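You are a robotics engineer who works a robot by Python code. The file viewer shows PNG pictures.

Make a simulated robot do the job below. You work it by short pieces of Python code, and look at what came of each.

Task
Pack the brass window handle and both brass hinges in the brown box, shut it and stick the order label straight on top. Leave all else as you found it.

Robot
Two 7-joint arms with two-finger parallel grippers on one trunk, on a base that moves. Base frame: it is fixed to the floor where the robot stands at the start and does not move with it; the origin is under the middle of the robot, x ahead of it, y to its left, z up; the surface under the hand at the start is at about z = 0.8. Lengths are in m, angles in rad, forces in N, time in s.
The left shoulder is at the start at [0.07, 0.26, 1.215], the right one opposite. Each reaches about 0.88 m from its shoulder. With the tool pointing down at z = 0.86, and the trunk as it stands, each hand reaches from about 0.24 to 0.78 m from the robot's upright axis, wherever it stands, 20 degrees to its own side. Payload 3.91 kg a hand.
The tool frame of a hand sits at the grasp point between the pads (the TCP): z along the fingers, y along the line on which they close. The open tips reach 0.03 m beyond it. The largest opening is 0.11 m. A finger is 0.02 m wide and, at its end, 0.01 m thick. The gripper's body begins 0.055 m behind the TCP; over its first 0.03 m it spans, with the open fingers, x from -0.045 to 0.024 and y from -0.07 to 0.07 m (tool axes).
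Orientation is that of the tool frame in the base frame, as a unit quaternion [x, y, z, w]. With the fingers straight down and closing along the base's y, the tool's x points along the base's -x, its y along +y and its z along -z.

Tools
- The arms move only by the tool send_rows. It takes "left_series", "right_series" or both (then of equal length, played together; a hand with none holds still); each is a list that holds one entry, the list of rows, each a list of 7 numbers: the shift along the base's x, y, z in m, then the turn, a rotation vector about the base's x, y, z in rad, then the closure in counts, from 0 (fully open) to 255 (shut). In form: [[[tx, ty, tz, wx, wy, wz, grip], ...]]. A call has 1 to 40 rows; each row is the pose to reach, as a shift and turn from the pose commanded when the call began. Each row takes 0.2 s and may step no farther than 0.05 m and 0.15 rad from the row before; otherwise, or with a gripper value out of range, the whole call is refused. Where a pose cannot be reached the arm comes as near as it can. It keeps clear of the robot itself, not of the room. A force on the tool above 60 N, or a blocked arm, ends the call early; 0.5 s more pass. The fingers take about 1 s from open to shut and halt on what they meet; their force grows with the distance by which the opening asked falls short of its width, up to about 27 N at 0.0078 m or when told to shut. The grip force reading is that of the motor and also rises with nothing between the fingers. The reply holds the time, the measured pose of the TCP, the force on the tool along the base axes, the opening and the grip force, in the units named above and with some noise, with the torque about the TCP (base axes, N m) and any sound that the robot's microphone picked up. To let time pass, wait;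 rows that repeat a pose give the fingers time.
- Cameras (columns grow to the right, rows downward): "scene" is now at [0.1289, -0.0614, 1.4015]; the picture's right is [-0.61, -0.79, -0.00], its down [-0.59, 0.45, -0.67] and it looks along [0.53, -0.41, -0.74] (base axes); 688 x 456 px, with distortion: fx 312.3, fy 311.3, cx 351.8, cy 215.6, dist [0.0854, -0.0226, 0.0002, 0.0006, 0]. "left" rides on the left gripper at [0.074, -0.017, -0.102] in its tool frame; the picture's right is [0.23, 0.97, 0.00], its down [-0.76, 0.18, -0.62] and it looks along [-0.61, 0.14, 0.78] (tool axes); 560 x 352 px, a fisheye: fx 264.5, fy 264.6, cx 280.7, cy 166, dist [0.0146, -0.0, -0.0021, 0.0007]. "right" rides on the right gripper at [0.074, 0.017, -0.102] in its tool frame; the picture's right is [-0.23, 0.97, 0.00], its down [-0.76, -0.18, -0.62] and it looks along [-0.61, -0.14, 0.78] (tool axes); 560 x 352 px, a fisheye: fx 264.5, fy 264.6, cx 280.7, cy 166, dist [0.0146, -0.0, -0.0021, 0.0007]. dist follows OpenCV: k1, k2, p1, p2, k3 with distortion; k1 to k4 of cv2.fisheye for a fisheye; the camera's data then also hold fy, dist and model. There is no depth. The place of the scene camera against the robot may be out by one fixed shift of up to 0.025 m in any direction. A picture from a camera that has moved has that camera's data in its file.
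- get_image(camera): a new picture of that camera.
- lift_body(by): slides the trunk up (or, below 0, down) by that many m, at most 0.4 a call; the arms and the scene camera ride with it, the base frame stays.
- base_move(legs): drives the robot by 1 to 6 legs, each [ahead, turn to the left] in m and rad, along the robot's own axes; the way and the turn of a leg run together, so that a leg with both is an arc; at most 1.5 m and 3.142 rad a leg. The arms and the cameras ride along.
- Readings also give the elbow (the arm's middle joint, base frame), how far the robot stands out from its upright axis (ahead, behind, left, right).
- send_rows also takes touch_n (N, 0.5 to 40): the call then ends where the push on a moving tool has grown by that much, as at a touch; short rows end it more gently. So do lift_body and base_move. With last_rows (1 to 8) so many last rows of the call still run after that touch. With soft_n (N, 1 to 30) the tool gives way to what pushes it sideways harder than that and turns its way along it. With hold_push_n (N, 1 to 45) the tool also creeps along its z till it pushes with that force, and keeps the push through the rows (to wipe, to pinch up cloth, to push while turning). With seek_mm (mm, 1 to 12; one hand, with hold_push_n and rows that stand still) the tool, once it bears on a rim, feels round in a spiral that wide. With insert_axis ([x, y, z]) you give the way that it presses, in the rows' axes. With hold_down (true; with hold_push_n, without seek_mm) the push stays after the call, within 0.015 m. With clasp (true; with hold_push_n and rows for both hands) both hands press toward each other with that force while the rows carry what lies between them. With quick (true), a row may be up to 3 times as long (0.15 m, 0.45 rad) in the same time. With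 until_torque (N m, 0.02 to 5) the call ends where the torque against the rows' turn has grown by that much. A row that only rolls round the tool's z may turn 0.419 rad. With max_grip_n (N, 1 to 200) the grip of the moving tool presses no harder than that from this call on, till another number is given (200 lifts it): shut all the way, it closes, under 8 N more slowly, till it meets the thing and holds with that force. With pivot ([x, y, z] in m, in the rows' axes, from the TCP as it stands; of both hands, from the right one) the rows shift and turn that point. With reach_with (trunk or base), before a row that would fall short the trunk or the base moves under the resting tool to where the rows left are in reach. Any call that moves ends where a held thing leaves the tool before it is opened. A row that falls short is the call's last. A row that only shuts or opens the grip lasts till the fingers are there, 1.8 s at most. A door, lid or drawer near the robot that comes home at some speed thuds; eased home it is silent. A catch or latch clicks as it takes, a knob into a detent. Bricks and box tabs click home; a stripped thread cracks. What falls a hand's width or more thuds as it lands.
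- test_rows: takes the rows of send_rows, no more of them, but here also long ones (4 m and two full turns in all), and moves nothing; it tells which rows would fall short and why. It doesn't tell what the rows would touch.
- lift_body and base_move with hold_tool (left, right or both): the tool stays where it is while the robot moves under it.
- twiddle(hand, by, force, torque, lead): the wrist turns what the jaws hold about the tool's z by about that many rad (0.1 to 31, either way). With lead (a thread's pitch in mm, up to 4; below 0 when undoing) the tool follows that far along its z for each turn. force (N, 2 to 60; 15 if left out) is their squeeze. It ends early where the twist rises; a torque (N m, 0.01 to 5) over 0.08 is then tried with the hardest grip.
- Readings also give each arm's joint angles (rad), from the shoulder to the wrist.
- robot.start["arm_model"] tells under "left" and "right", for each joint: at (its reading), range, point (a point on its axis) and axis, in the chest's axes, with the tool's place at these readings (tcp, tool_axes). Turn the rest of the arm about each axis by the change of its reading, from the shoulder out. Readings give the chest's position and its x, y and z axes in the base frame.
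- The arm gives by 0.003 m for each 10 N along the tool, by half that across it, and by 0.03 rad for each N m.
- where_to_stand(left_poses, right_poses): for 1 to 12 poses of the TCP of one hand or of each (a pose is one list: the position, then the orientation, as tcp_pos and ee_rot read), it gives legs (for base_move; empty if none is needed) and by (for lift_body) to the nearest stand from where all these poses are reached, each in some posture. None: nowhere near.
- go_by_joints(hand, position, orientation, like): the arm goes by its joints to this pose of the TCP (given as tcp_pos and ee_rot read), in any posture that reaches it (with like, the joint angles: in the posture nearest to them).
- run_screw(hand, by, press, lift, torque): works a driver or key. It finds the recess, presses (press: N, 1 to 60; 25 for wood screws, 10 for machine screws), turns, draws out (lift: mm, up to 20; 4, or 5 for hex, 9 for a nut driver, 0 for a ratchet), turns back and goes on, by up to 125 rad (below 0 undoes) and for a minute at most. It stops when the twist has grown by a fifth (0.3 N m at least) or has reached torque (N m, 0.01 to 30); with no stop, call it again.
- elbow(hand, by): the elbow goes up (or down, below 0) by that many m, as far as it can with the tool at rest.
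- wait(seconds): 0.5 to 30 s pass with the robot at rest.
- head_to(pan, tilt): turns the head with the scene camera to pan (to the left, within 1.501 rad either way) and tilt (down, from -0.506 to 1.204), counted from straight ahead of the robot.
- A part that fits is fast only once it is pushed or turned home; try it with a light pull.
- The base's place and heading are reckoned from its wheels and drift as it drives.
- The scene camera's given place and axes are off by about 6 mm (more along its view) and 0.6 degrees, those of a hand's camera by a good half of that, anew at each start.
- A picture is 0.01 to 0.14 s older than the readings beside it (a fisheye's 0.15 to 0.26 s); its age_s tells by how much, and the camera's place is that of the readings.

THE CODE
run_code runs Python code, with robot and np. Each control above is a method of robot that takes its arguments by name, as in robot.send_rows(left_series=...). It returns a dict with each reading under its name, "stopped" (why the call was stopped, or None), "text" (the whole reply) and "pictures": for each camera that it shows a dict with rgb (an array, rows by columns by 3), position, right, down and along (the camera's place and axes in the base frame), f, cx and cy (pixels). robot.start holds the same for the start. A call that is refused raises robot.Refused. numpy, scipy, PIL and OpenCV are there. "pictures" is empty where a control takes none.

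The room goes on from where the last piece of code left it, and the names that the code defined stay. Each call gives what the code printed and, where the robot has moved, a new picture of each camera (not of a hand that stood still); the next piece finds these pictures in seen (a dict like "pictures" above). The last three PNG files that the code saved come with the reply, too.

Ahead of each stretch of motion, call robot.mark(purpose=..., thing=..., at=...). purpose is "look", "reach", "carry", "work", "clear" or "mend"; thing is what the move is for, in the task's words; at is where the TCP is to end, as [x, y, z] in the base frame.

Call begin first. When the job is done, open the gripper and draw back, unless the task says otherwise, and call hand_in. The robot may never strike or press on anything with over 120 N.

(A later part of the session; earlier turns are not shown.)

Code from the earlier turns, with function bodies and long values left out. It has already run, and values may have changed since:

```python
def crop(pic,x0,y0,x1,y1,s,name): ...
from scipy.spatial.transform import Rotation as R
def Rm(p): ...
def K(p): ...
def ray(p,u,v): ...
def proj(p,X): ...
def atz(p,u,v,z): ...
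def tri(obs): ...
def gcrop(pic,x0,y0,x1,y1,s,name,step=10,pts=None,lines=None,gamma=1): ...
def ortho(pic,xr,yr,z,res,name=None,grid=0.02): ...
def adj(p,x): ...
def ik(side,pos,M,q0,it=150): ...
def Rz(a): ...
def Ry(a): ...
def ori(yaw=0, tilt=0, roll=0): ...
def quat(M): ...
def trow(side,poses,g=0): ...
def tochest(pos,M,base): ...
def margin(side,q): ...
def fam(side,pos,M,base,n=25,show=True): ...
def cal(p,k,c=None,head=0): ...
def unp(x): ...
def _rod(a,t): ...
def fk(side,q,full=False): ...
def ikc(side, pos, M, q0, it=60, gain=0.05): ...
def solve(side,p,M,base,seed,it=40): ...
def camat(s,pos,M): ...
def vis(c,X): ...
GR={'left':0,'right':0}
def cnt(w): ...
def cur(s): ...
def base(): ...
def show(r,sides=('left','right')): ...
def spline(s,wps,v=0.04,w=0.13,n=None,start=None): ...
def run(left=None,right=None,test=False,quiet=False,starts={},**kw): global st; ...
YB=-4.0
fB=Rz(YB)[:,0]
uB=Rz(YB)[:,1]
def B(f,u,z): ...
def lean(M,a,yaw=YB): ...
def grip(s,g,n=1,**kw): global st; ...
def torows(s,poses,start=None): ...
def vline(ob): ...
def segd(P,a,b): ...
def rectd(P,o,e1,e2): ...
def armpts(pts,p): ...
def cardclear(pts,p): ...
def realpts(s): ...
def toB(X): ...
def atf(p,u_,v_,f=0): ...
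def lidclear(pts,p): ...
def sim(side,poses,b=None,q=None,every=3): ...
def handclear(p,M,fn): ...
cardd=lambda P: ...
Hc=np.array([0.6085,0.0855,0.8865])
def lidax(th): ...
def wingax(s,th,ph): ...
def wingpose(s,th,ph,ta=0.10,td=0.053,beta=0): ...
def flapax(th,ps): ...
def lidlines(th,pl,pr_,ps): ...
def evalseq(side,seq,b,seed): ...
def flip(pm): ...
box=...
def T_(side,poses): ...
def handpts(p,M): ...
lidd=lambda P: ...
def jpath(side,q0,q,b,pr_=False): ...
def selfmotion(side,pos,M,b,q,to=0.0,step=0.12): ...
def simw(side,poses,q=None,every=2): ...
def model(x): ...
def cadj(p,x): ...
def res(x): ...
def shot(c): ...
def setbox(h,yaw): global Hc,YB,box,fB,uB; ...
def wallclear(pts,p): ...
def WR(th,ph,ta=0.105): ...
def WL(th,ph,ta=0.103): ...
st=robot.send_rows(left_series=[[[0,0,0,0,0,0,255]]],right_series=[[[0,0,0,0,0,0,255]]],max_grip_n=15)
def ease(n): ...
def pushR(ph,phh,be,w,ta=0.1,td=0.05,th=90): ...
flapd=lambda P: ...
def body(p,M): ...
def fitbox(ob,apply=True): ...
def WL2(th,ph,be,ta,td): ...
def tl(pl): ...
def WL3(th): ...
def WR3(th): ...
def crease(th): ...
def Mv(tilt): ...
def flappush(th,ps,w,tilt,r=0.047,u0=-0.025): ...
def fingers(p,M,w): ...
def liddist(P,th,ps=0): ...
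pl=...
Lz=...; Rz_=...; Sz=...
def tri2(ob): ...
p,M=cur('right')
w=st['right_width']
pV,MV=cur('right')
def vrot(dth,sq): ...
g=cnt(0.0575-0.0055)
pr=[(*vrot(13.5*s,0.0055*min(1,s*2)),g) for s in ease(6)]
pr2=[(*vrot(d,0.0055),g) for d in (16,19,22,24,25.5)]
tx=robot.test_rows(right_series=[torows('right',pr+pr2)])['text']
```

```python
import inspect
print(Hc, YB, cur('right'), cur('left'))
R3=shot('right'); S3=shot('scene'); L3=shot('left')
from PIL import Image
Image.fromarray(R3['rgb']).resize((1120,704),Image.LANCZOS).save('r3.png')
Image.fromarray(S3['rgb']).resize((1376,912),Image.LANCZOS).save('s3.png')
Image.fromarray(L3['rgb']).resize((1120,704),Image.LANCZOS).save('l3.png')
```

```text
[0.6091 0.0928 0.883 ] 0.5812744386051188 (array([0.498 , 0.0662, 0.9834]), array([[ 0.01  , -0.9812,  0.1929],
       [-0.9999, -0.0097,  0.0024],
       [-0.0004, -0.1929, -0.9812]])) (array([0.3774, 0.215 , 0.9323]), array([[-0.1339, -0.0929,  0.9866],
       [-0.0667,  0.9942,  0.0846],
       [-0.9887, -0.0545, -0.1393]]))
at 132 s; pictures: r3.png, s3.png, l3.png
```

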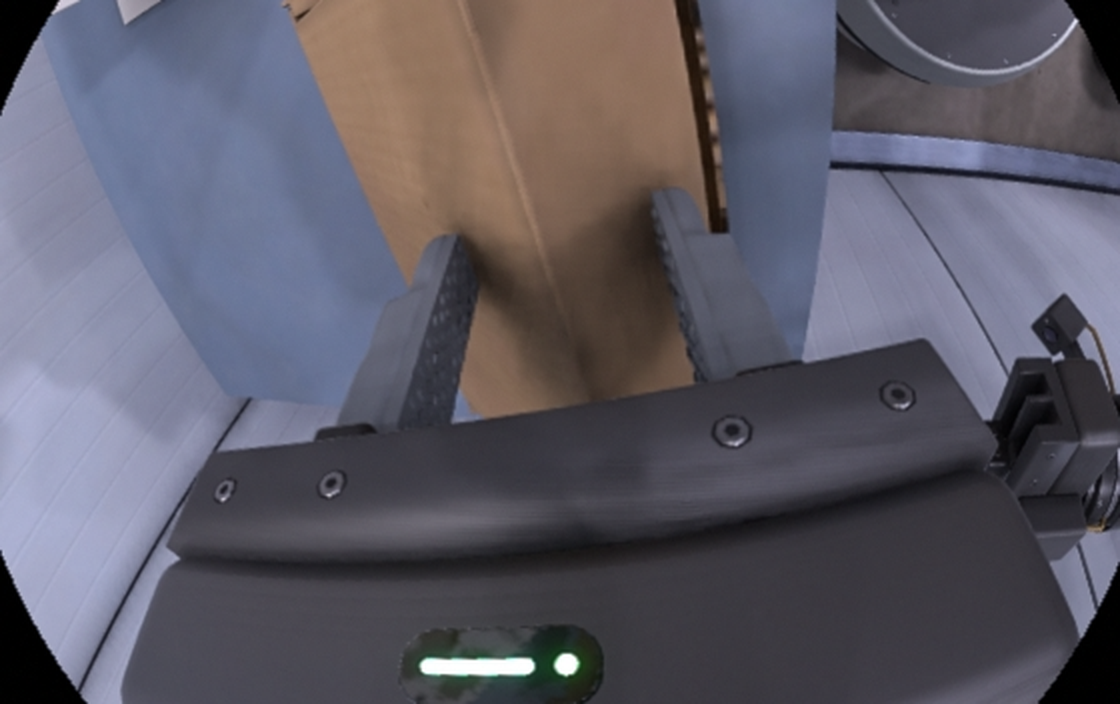

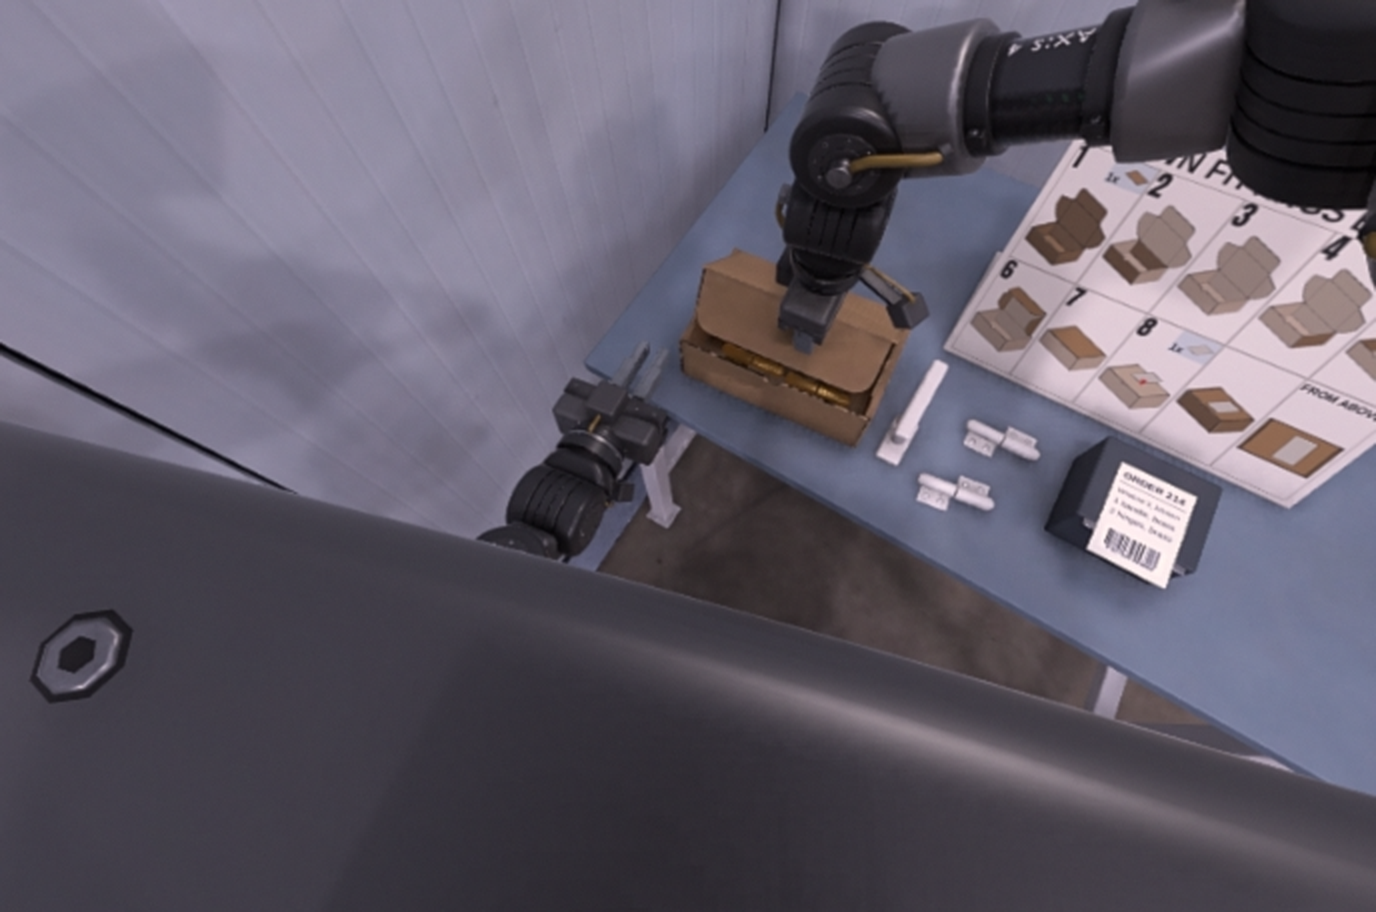

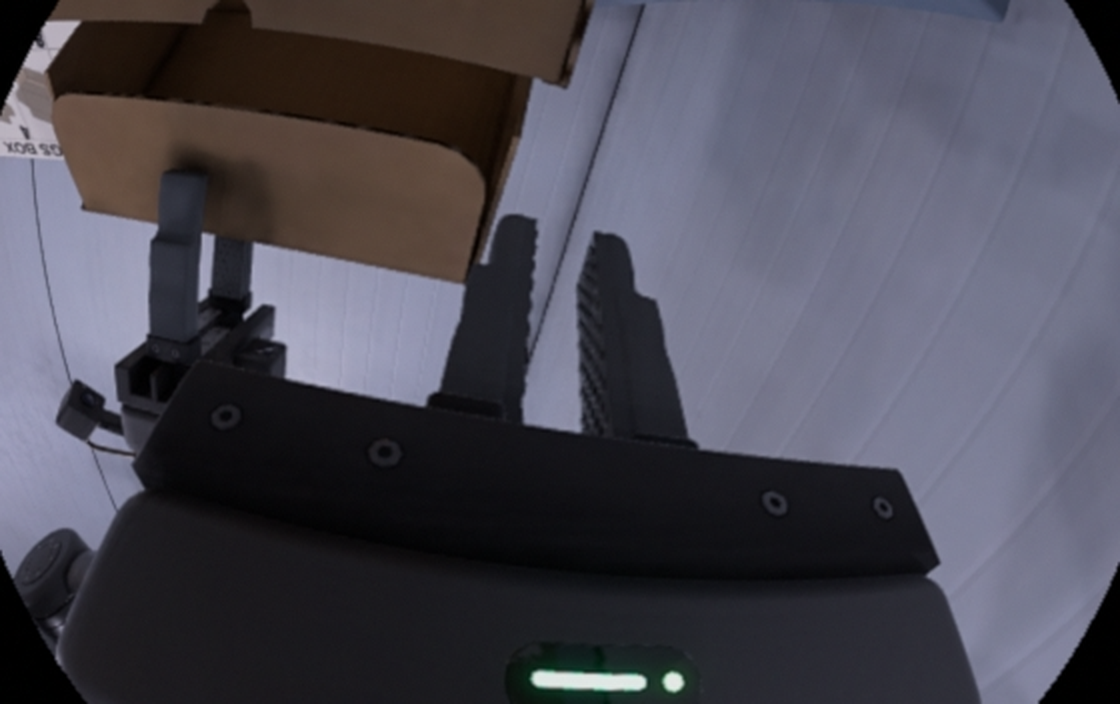

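```python
gcrop(S3,330,115,465,230,8,'a.png',step=10,lines=box,gamma=0.7)
gcrop(L3,10,0,310,150,4,'b.png',step=20,lines=box,gamma=0.6)
gcrop(R3,120,0,400,130,4.5,'c.png',step=20,lines=box,gamma=0.7)
```

```text
at 132 s; pictures: a.png, b.png, c.png
```

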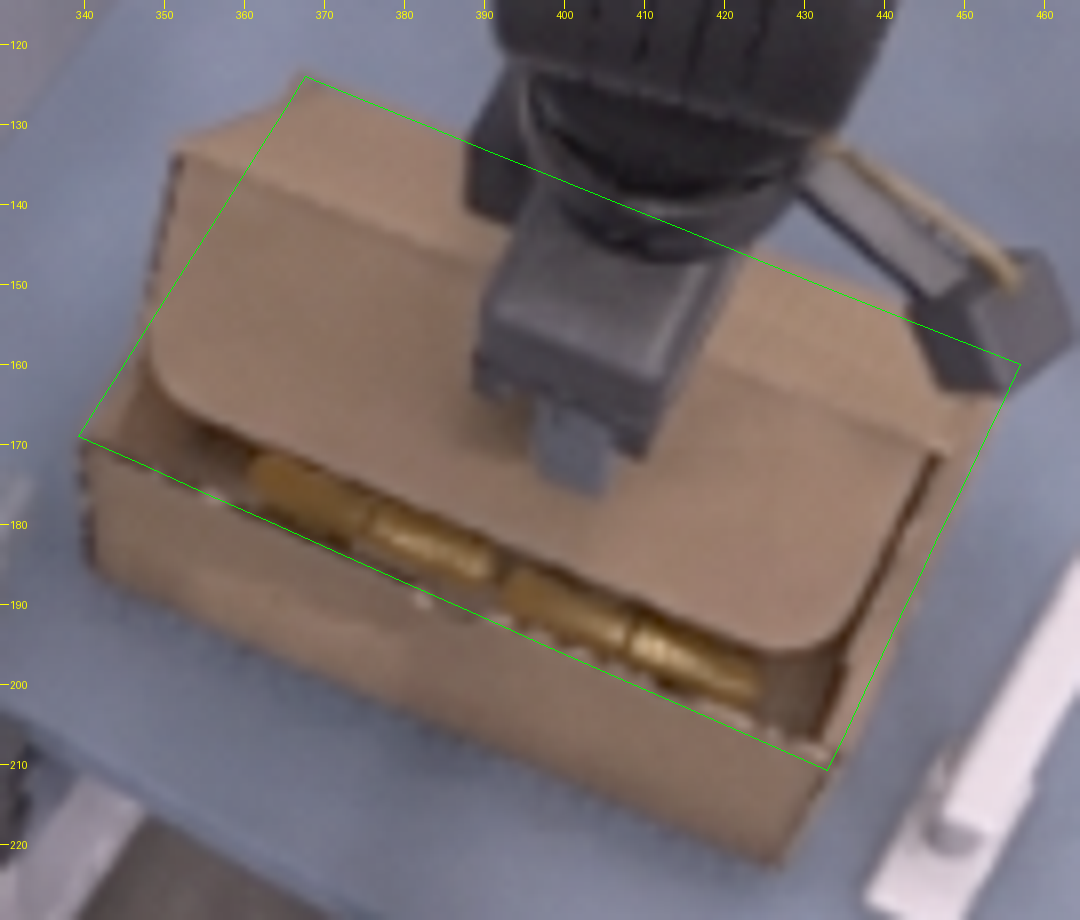

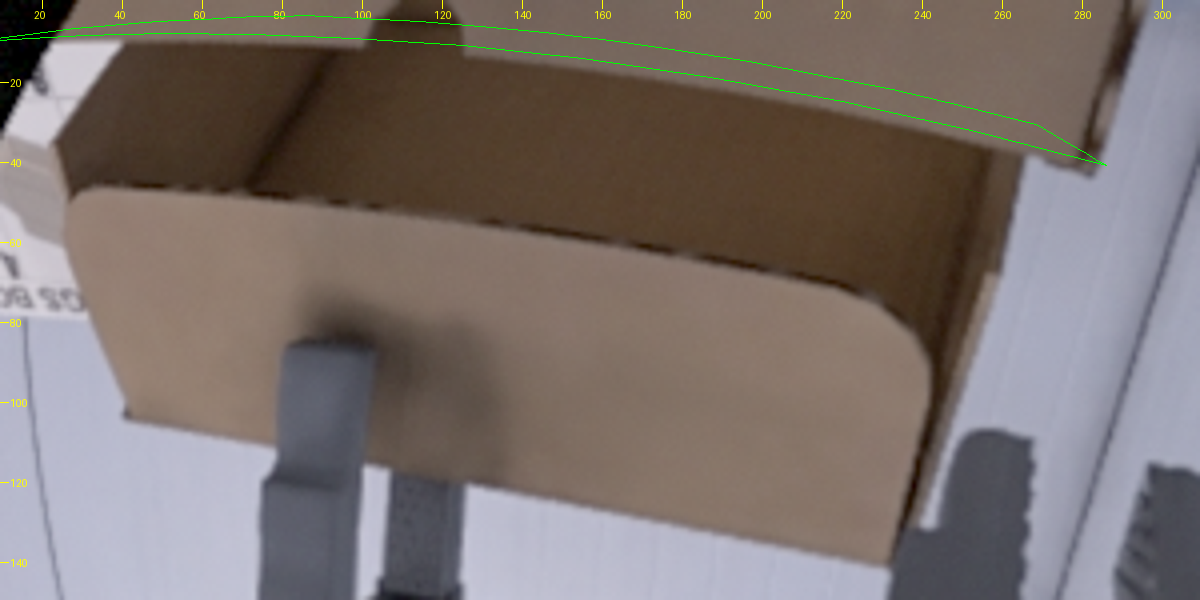

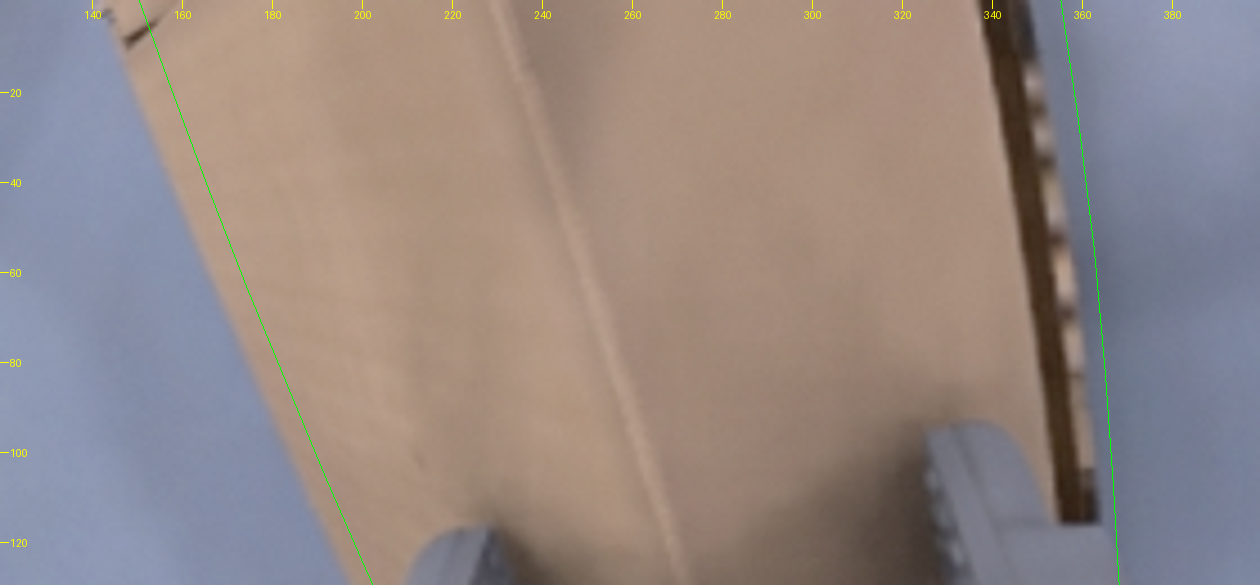

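```python
print('tip',tri2([(S3,360.1,171),(S3,392,184.6),(S3,419.5,194.5),(L3,109.5,52),(L3,209.5,70.3),(R3,344,44),(R3,352.8,104)]))
print('wall',tri2([(S3,356.4,177.3),(S3,419.5,205.2),(L3,97,11),(L3,209.5,24.5),(R3,354.6,44),(R3,363,104)]))
print('crease',tri2([(S3,367,139),(S3,435.8,167),(L3,109.5,117.8),(L3,209.5,137.5),(R3,244,44),(R3,261.7,101.7)]))
print('hinge',tri2([(S3,367,123.5),(S3,436,149.5),(R3,161,44),(R3,186,101.7)]))
for nm,ob in (('tipR',[(R3,344,44),(R3,352.8,104)]),('wallR',[(R3,354.6,44),(R3,363,104)])):
    for p,u_,v_ in ob:
        print(nm, toB(atz(p,u_,v_,0.883+(0.033 if nm=='tipR' else 0))).round(4))
p,M=cur('right')
print('TCP in B',toB(p))
for s in (1,-1):
    print(s,toB(p+M@[0,s*0.0262,0.03]), toB(p+M@[0,s*0.0362,0.03]))
```

```text
tip (array([-0.1495,  0.0303]), array([ 0.0052,  0.0041, -0.0004, -0.0013, -0.0031, -0.0049, -0.0038]))
wall (array([-0.1553,  0.0001]), array([ 0.0029,  0.0023, -0.0015, -0.0011, -0.0033, -0.0014]))
crease (array([-0.1126,  0.1027]), array([ 0.0033,  0.0022,  0.    , -0.0013, -0.0028, -0.0026]))
hinge (array([-0.1906,  0.2515]), array([ 0.0026, -0.0002, -0.0011, -0.0014]))
tipR [-0.1446 -0.0525  0.033 ]
tipR [-0.1457 -0.0102  0.033 ]
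wallR [-0.152  -0.0433  0.    ]
wallR [-0.1539  0.0074  0.    ]
TCP in B [-0.1114 -0.0255  0.1004]
1 [-0.1313 -0.0255  0.0659] [-0.1411 -0.0255  0.064 ]
-1 [-0.0799 -0.0255  0.076 ] [-0.0701 -0.0255  0.0779]
at 132 s; pictures: none, as the robot has not moved
```

```python
setbox(Hc+0.003*fB,YB)
pV,MV=cur('right')
rows=[(*vrot(d,s),cnt(0.048)) for d,s in ((0.5,0.002),(2,0.004),(4,0.004),(6,0.004),(7.5,0.004),(8,0.004))]
run(right=rows,test=True)
robot.mark(purpose='work',thing='lid of the brown box',at=[float(x) for x in rows[-1][0]])
r=run(right=rows)
R4=shot('right'); S4=shot('scene'); L4=shot('left')
gcrop(S4,330,115,465,230,8,'a.png',step=10,lines=box,gamma=0.7)
gcrop(L4,10,0,310,150,4,'b.png',step=20,lines=box,gamma=0.6)
gcrop(R4,120,0,420,140,4.2,'c.png',step=20,lines=box,gamma=0.7)
```

```text
6 rows: every row is in reach
t 133.5 stopped: None
right pos [0.4874, 0.0681, 0.9675] rot [0.702, -0.693, 0.115, -0.119] F [-2.8, -0.3, 3.7] M [-0.01, 0.03, 0.07] w 0.0486 g 3.3 
   q [1.442, -0.129, -2.129, 1.424, -1.093, -0.377, 1.808] elbow [0.4488, -0.1237, 1.3486]
base [-0.0216, -0.046, 0.231] chest [-0.0188, -0.046, 1.4109]
>> right joints allow a turn about the tool's z of: [1.396, -5.061]
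at 134 s; pictures: scene, right, a.png, b.png, c.png
```

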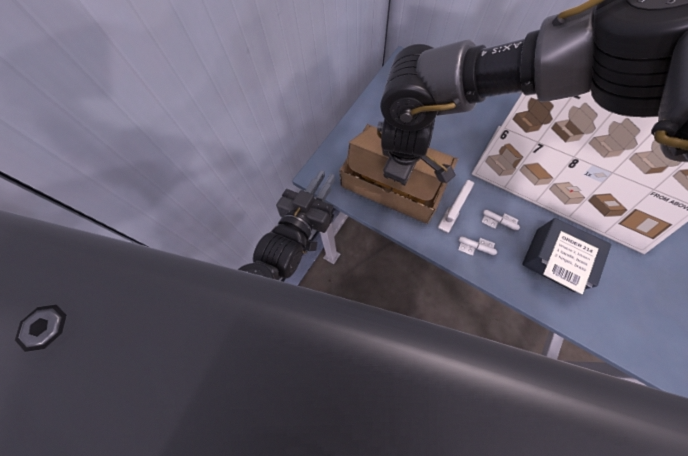

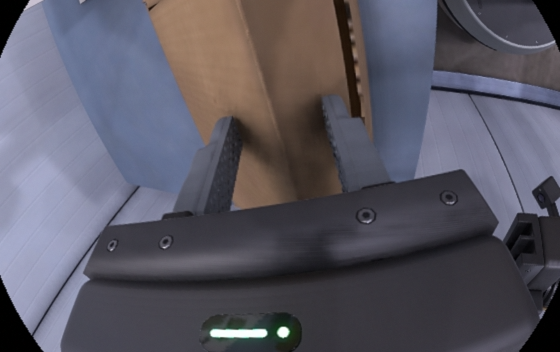

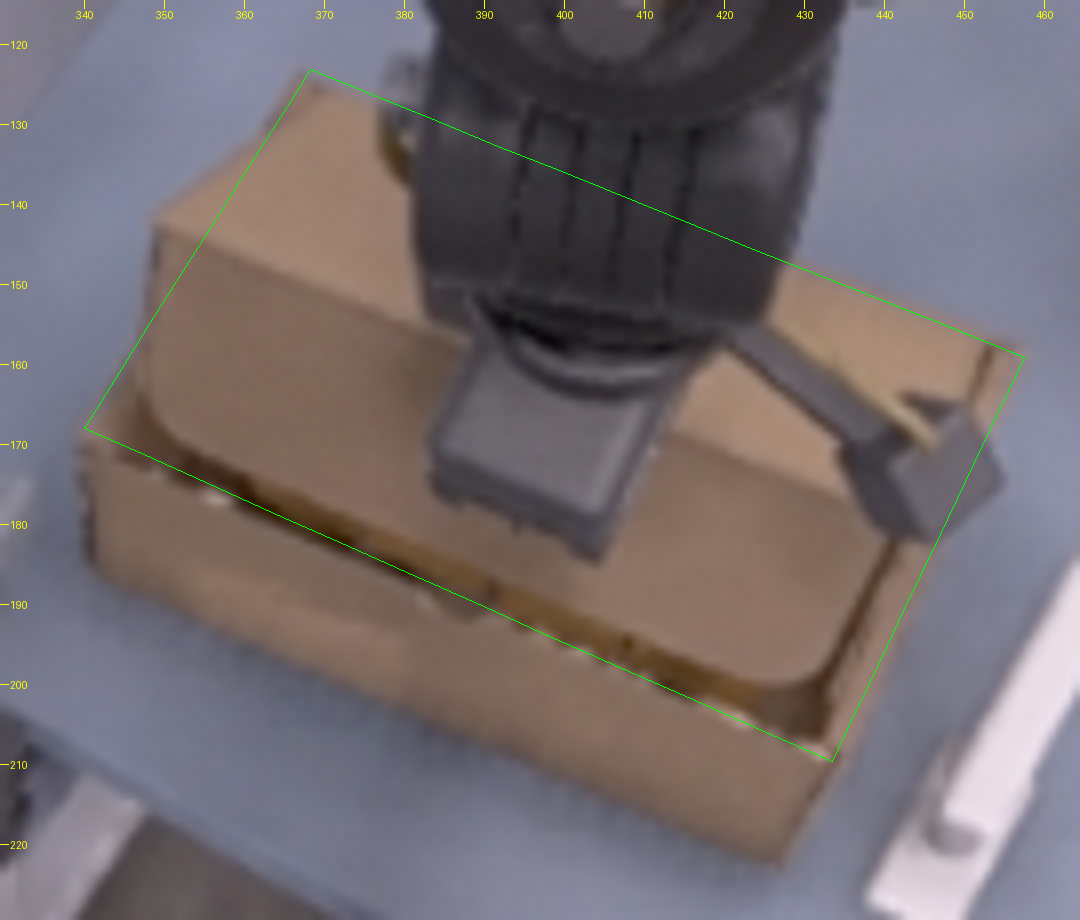

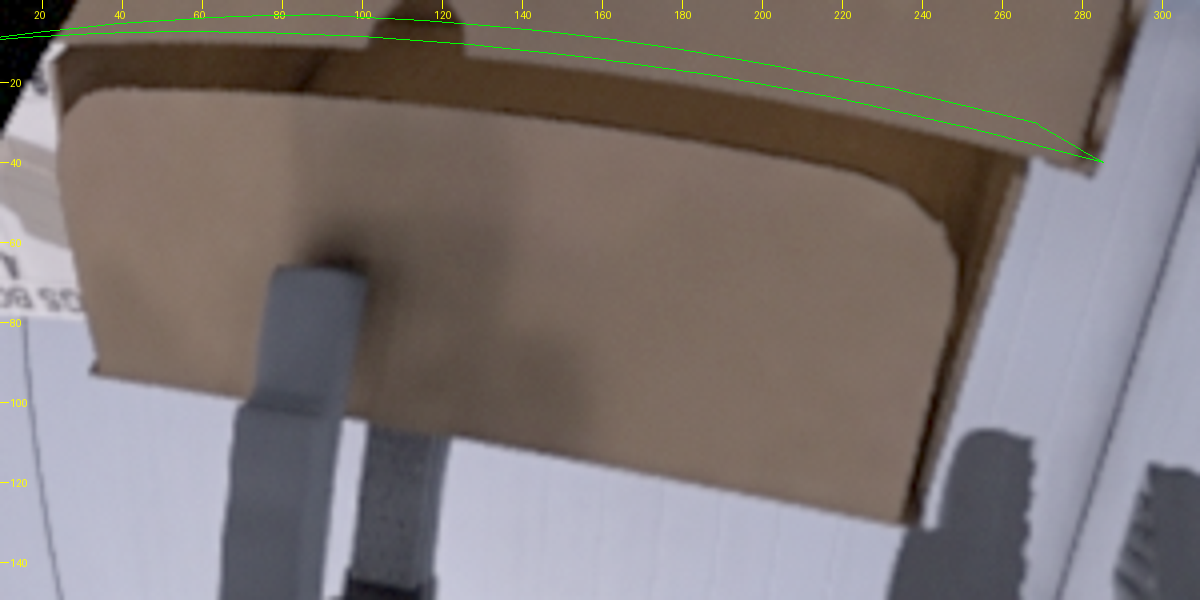

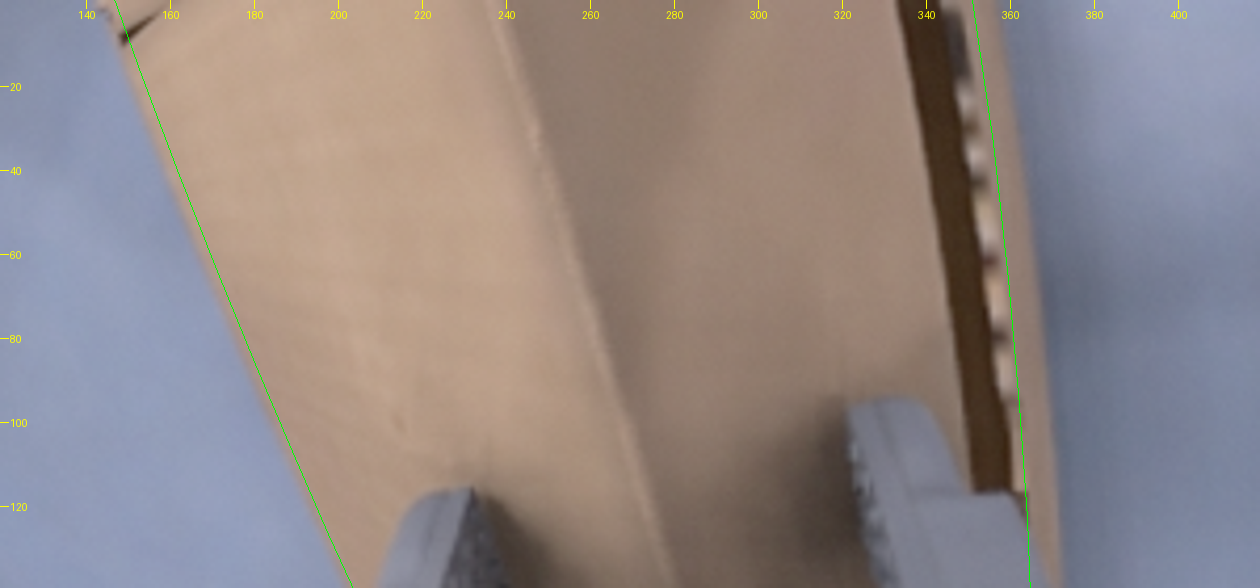

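```python
rows=[(*vrot(d,0.004),cnt(0.048)) for d in (9.5,12,14.5,17,19,20)]
run(right=rows,test=True)
robot.mark(purpose='work',thing='lid of the brown box',at=[float(x) for x in rows[-1][0]])
r=run(right=rows,touch_n=8)
R4=shot('right'); S4=shot('scene'); L4=shot('left')
gcrop(S4,330,115,465,230,8,'a.png',step=10,lines=box,gamma=0.7)
gcrop(L4,10,0,310,150,4,'b.png',step=20,lines=box,gamma=0.6)
gcrop(R4,120,0,420,140,4.2,'c.png',step=20,lines=box,gamma=0.7)
```

```text
6 rows: every row is in reach
t 135.3 stopped: None
right pos [0.4708, 0.0655, 0.9387] rot [0.685, -0.677, 0.19, -0.193] F [-3.3, 2.4, 1.8] M [0.01, 0.06, 0.06] w 0.0489 g 2.5 
   q [1.325, -0.188, -2.157, 1.431, -1.204, -0.688, 1.95] elbow [0.4279, -0.1085, 1.3044]
base [-0.0216, -0.046, 0.231] chest [-0.0179, -0.0452, 1.4097]
>> right joints allow a turn about the tool's z of: [1.396, -5.061]
at 135 s; pictures: scene, right, a.png, b.png, c.png
```

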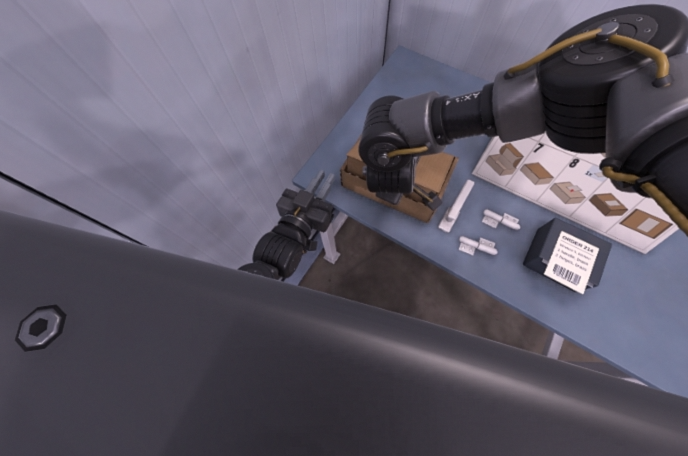

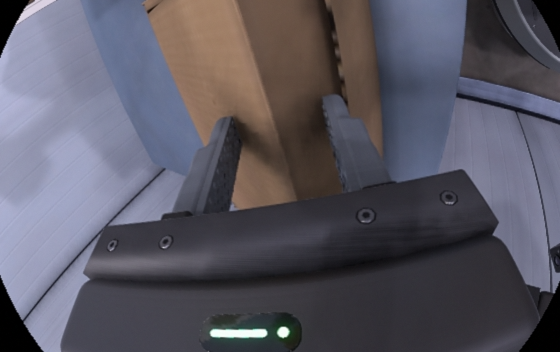

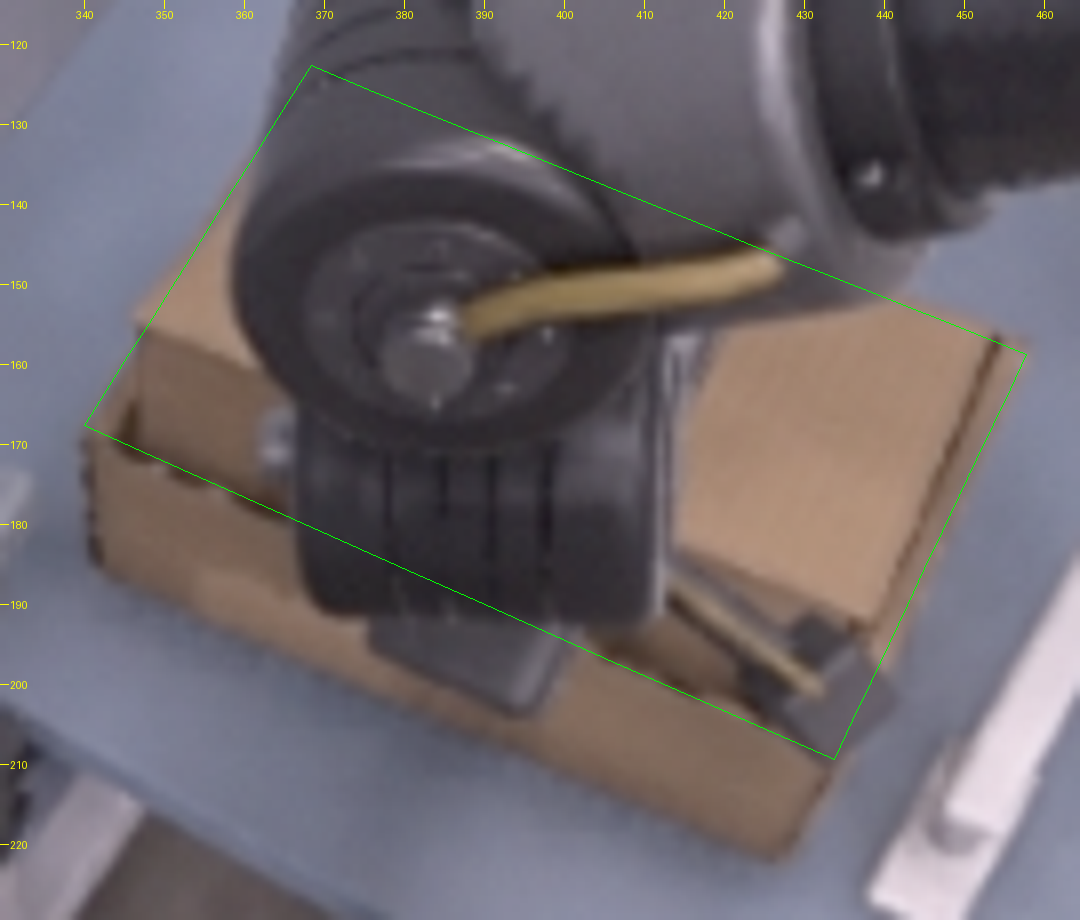

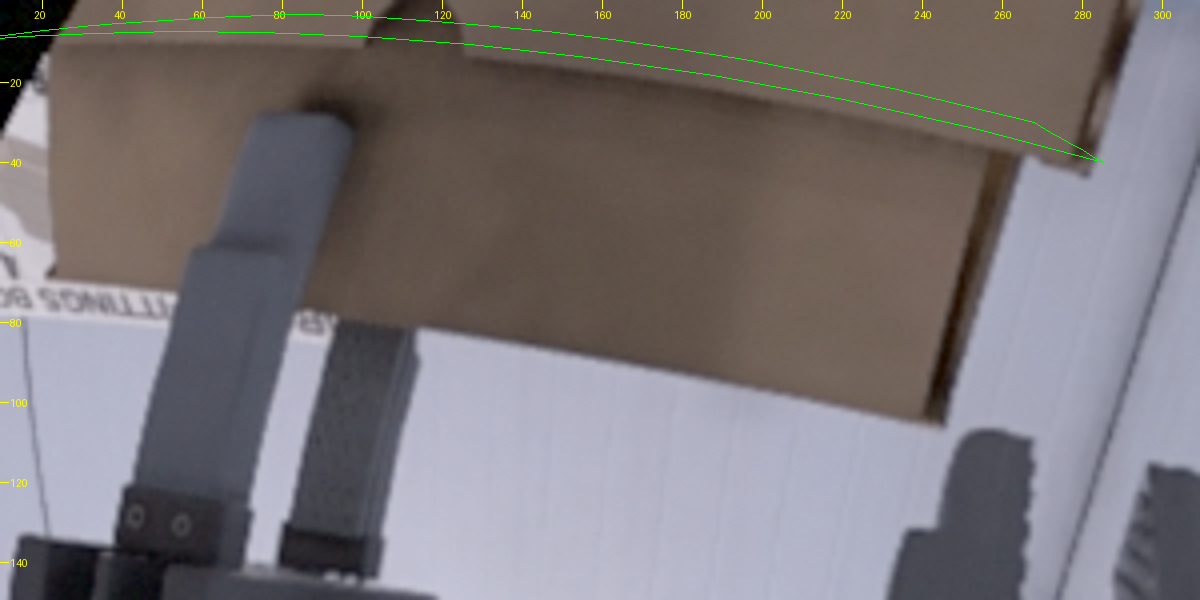

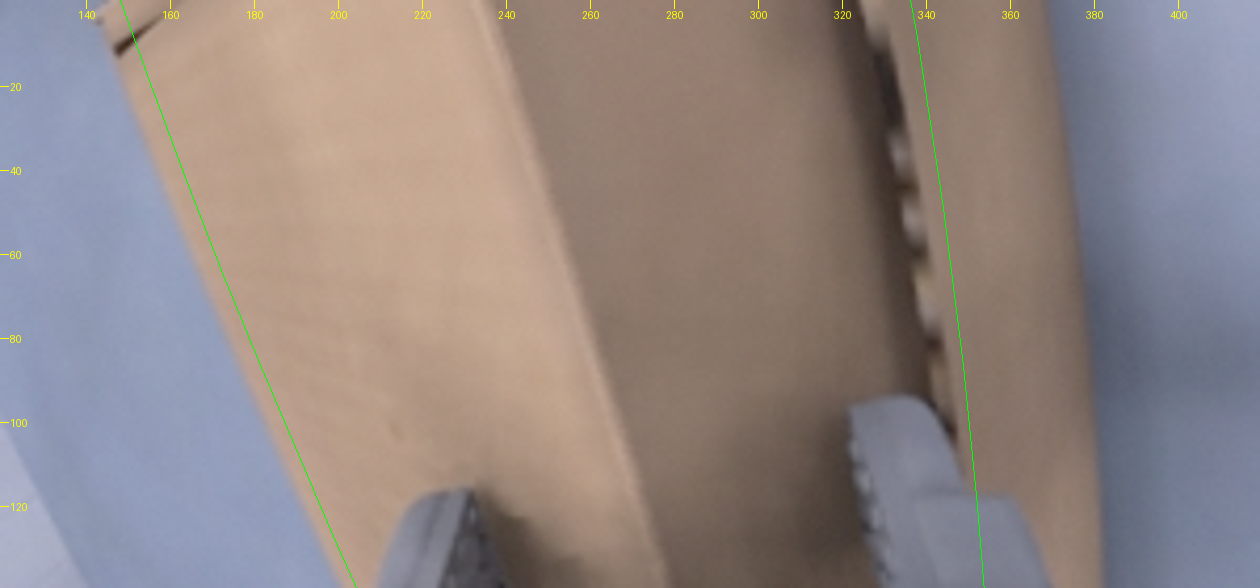

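```python
p,M=cur('right'); w0=0.0489
c0=toB(p+M@[0,-w0/2,0.03]); print('rear contact',c0, 'r',np.hypot(c0[0],c0[2]),'ang',np.degrees(np.arctan2(c0[2],-c0[0])))
rc=np.hypot(c0[0],c0[2]); a0=np.degrees(np.arctan2(c0[2],-c0[0]))
t0=np.degrees(np.arctan2(M[:,2]@fB,-M[2,2])); print('tilt',t0)
def press(a,t,w):
    Mm=R.from_rotvec(-uB*np.radians(t-t0)).as_matrix()@M
    c=B(-rc*np.cos(np.radians(a)),c0[1],Hc[2]+rc*np.sin(np.radians(a)))
    return c-Mm@[0,-w/2,0.03],Mm,cnt(w)
PL=[(a0-1,t0-3,0.057),(a0-3,t0-7,0.066),(a0-6,t0-11,0.066),(a0-10,t0-14,0.066),(a0-14,t0-17,0.066),(5,t0-19,0.066),(2.5,t0-19,0.066),(1,t0-19,0.066),(-0.5,t0-19,0.066),(-2,t0-19,0.066)]
rows=[press(*x) for x in PL]
for (pp,Mm,g),x in zip(rows,PL):
    print(np.round(x,3),toB(pp+Mm@[0,x[2]/2,0.03]).round(4),toB(pp+Mm@[0,x[2]/2+0.01,0.03]).round(4), pp.round(4))
run(right=rows,test=True)
```

```text
rear contact [-0.1051 -0.0258  0.0428] r 0.11350528917468547 ang 22.17457744513626
tilt 31.41264196535442
[21.175 28.413  0.057] [-0.156  -0.0259  0.0139] [-0.1648 -0.0259  0.0091] [0.4672 0.0655 0.9368]
[19.175 24.413  0.066] [-0.1673 -0.0259  0.01  ] [-0.1764 -0.0259  0.0059] [0.4628 0.0654 0.934 ]
[16.175 20.413  0.066] [-0.1709 -0.0259  0.0086] [-0.1802 -0.0259  0.0051] [0.462  0.0654 0.9312]
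[12.175 17.413  0.066] [-0.1739 -0.0259  0.0042] [-0.1835 -0.0259  0.0012] [0.461  0.0654 0.9257]
[ 8.175 14.413  0.066] [-0.1763 -0.0259 -0.0003] [-0.186  -0.0259 -0.0028] [0.4606 0.0654 0.92  ]
[ 5.    12.413  0.066] [-0.1775 -0.0259 -0.0043] [-0.1873 -0.0259 -0.0064] [0.4607 0.0654 0.9151]
[ 2.5   12.413  0.066] [-0.1779 -0.0259 -0.0092] [-0.1876 -0.0259 -0.0114] [0.4603 0.0654 0.9102]
[ 1.    12.413  0.066] [-0.1779 -0.0259 -0.0122] [-0.1877 -0.0259 -0.0144] [0.4602 0.0654 0.9072]
[-0.5   12.413  0.066] [-0.178  -0.0259 -0.0152] [-0.1877 -0.0259 -0.0173] [0.4602 0.0654 0.9042]
[-2.    12.413  0.066] [-0.1779 -0.0259 -0.0181] [-0.1877 -0.0259 -0.0203] [0.4603 0.0654 0.9012]
10 rows: every row is in reach
at 135 s; pictures: scene
```

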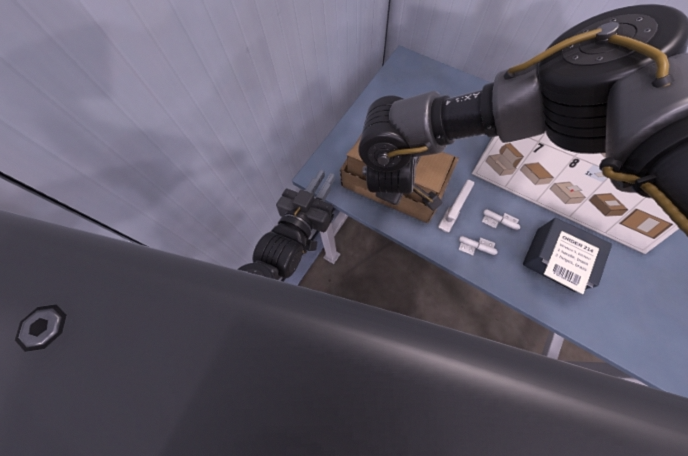

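```python
robot.mark(purpose='work',thing='lid of the brown box',at=[float(x) for x in rows[-1][0]])
r=run(right=rows,touch_n=14)
print(r['text'][-600:])
p,M=cur('right'); print('contact',toB(p+M@[0,-0.033,0.03]))
R4=shot('right'); S4=shot('scene'); L4=shot('left')
gcrop(S4,330,115,465,230,8,'a.png',step=10,lines=box,gamma=0.7)
gcrop(L4,10,0,310,150,4,'b.png',step=20,lines=box,gamma=0.6)
gcrop(R4,120,0,420,140,4.2,'c.png',step=20,lines=box,gamma=0.7)
```

```text
t 137.7 stopped: None
right pos [0.462, 0.0648, 0.9047] rot [0.707, -0.698, 0.078, -0.076] F [-0.4, -0.6, 8.0] M [-0.01, -0.31, 0.0] w 0.0663 g 1.2 
   q [1.272, -0.117, -2.075, 1.272, -1.061, -0.368, 1.648] elbow [0.4368, -0.1316, 1.2875]
base [-0.0216, -0.046, 0.231] chest [-0.0185, -0.0457, 1.4098]
>> right joints allow a turn about the tool's z of: [4.014, -4.887]
8, 0.078, -0.076]
right_ft_force: [-0.4, -0.6, 8.0]
right_moment: [-0.01, -0.31, 0.0]
right_width: 0.0663
right_grasp_force: 1.2
right_joint angles: [1.272, -0.117, -2.075, 1.272, -1.061, -0.368, 1.648]
right_elbow: [0.4368, -0.1316, 1.2875]
right joints allow a turn about the tool's z of: [4.014, -4.887]
trunk travel left (down, up): [-0.922, 0.018]
robot x, y, heading: [-0.0216, -0.046, 0.231]
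stands out: [0.541, 0.284, 0.329, 0.323]
chest position: [-0.0185, -0.0457, 1.4098]
chest axes: [[0.9735, 0.2285, 0.0011], [-0.2285, 0.9735, 0.0], [-0.001, -0.0003, 1.0]]
head pan, tilt: [0.251, 1.152]
contact [-0.1117 -0.0265 -0.0004]
at 138 s; pictures: scene, right, a.png, b.png, c.png
```

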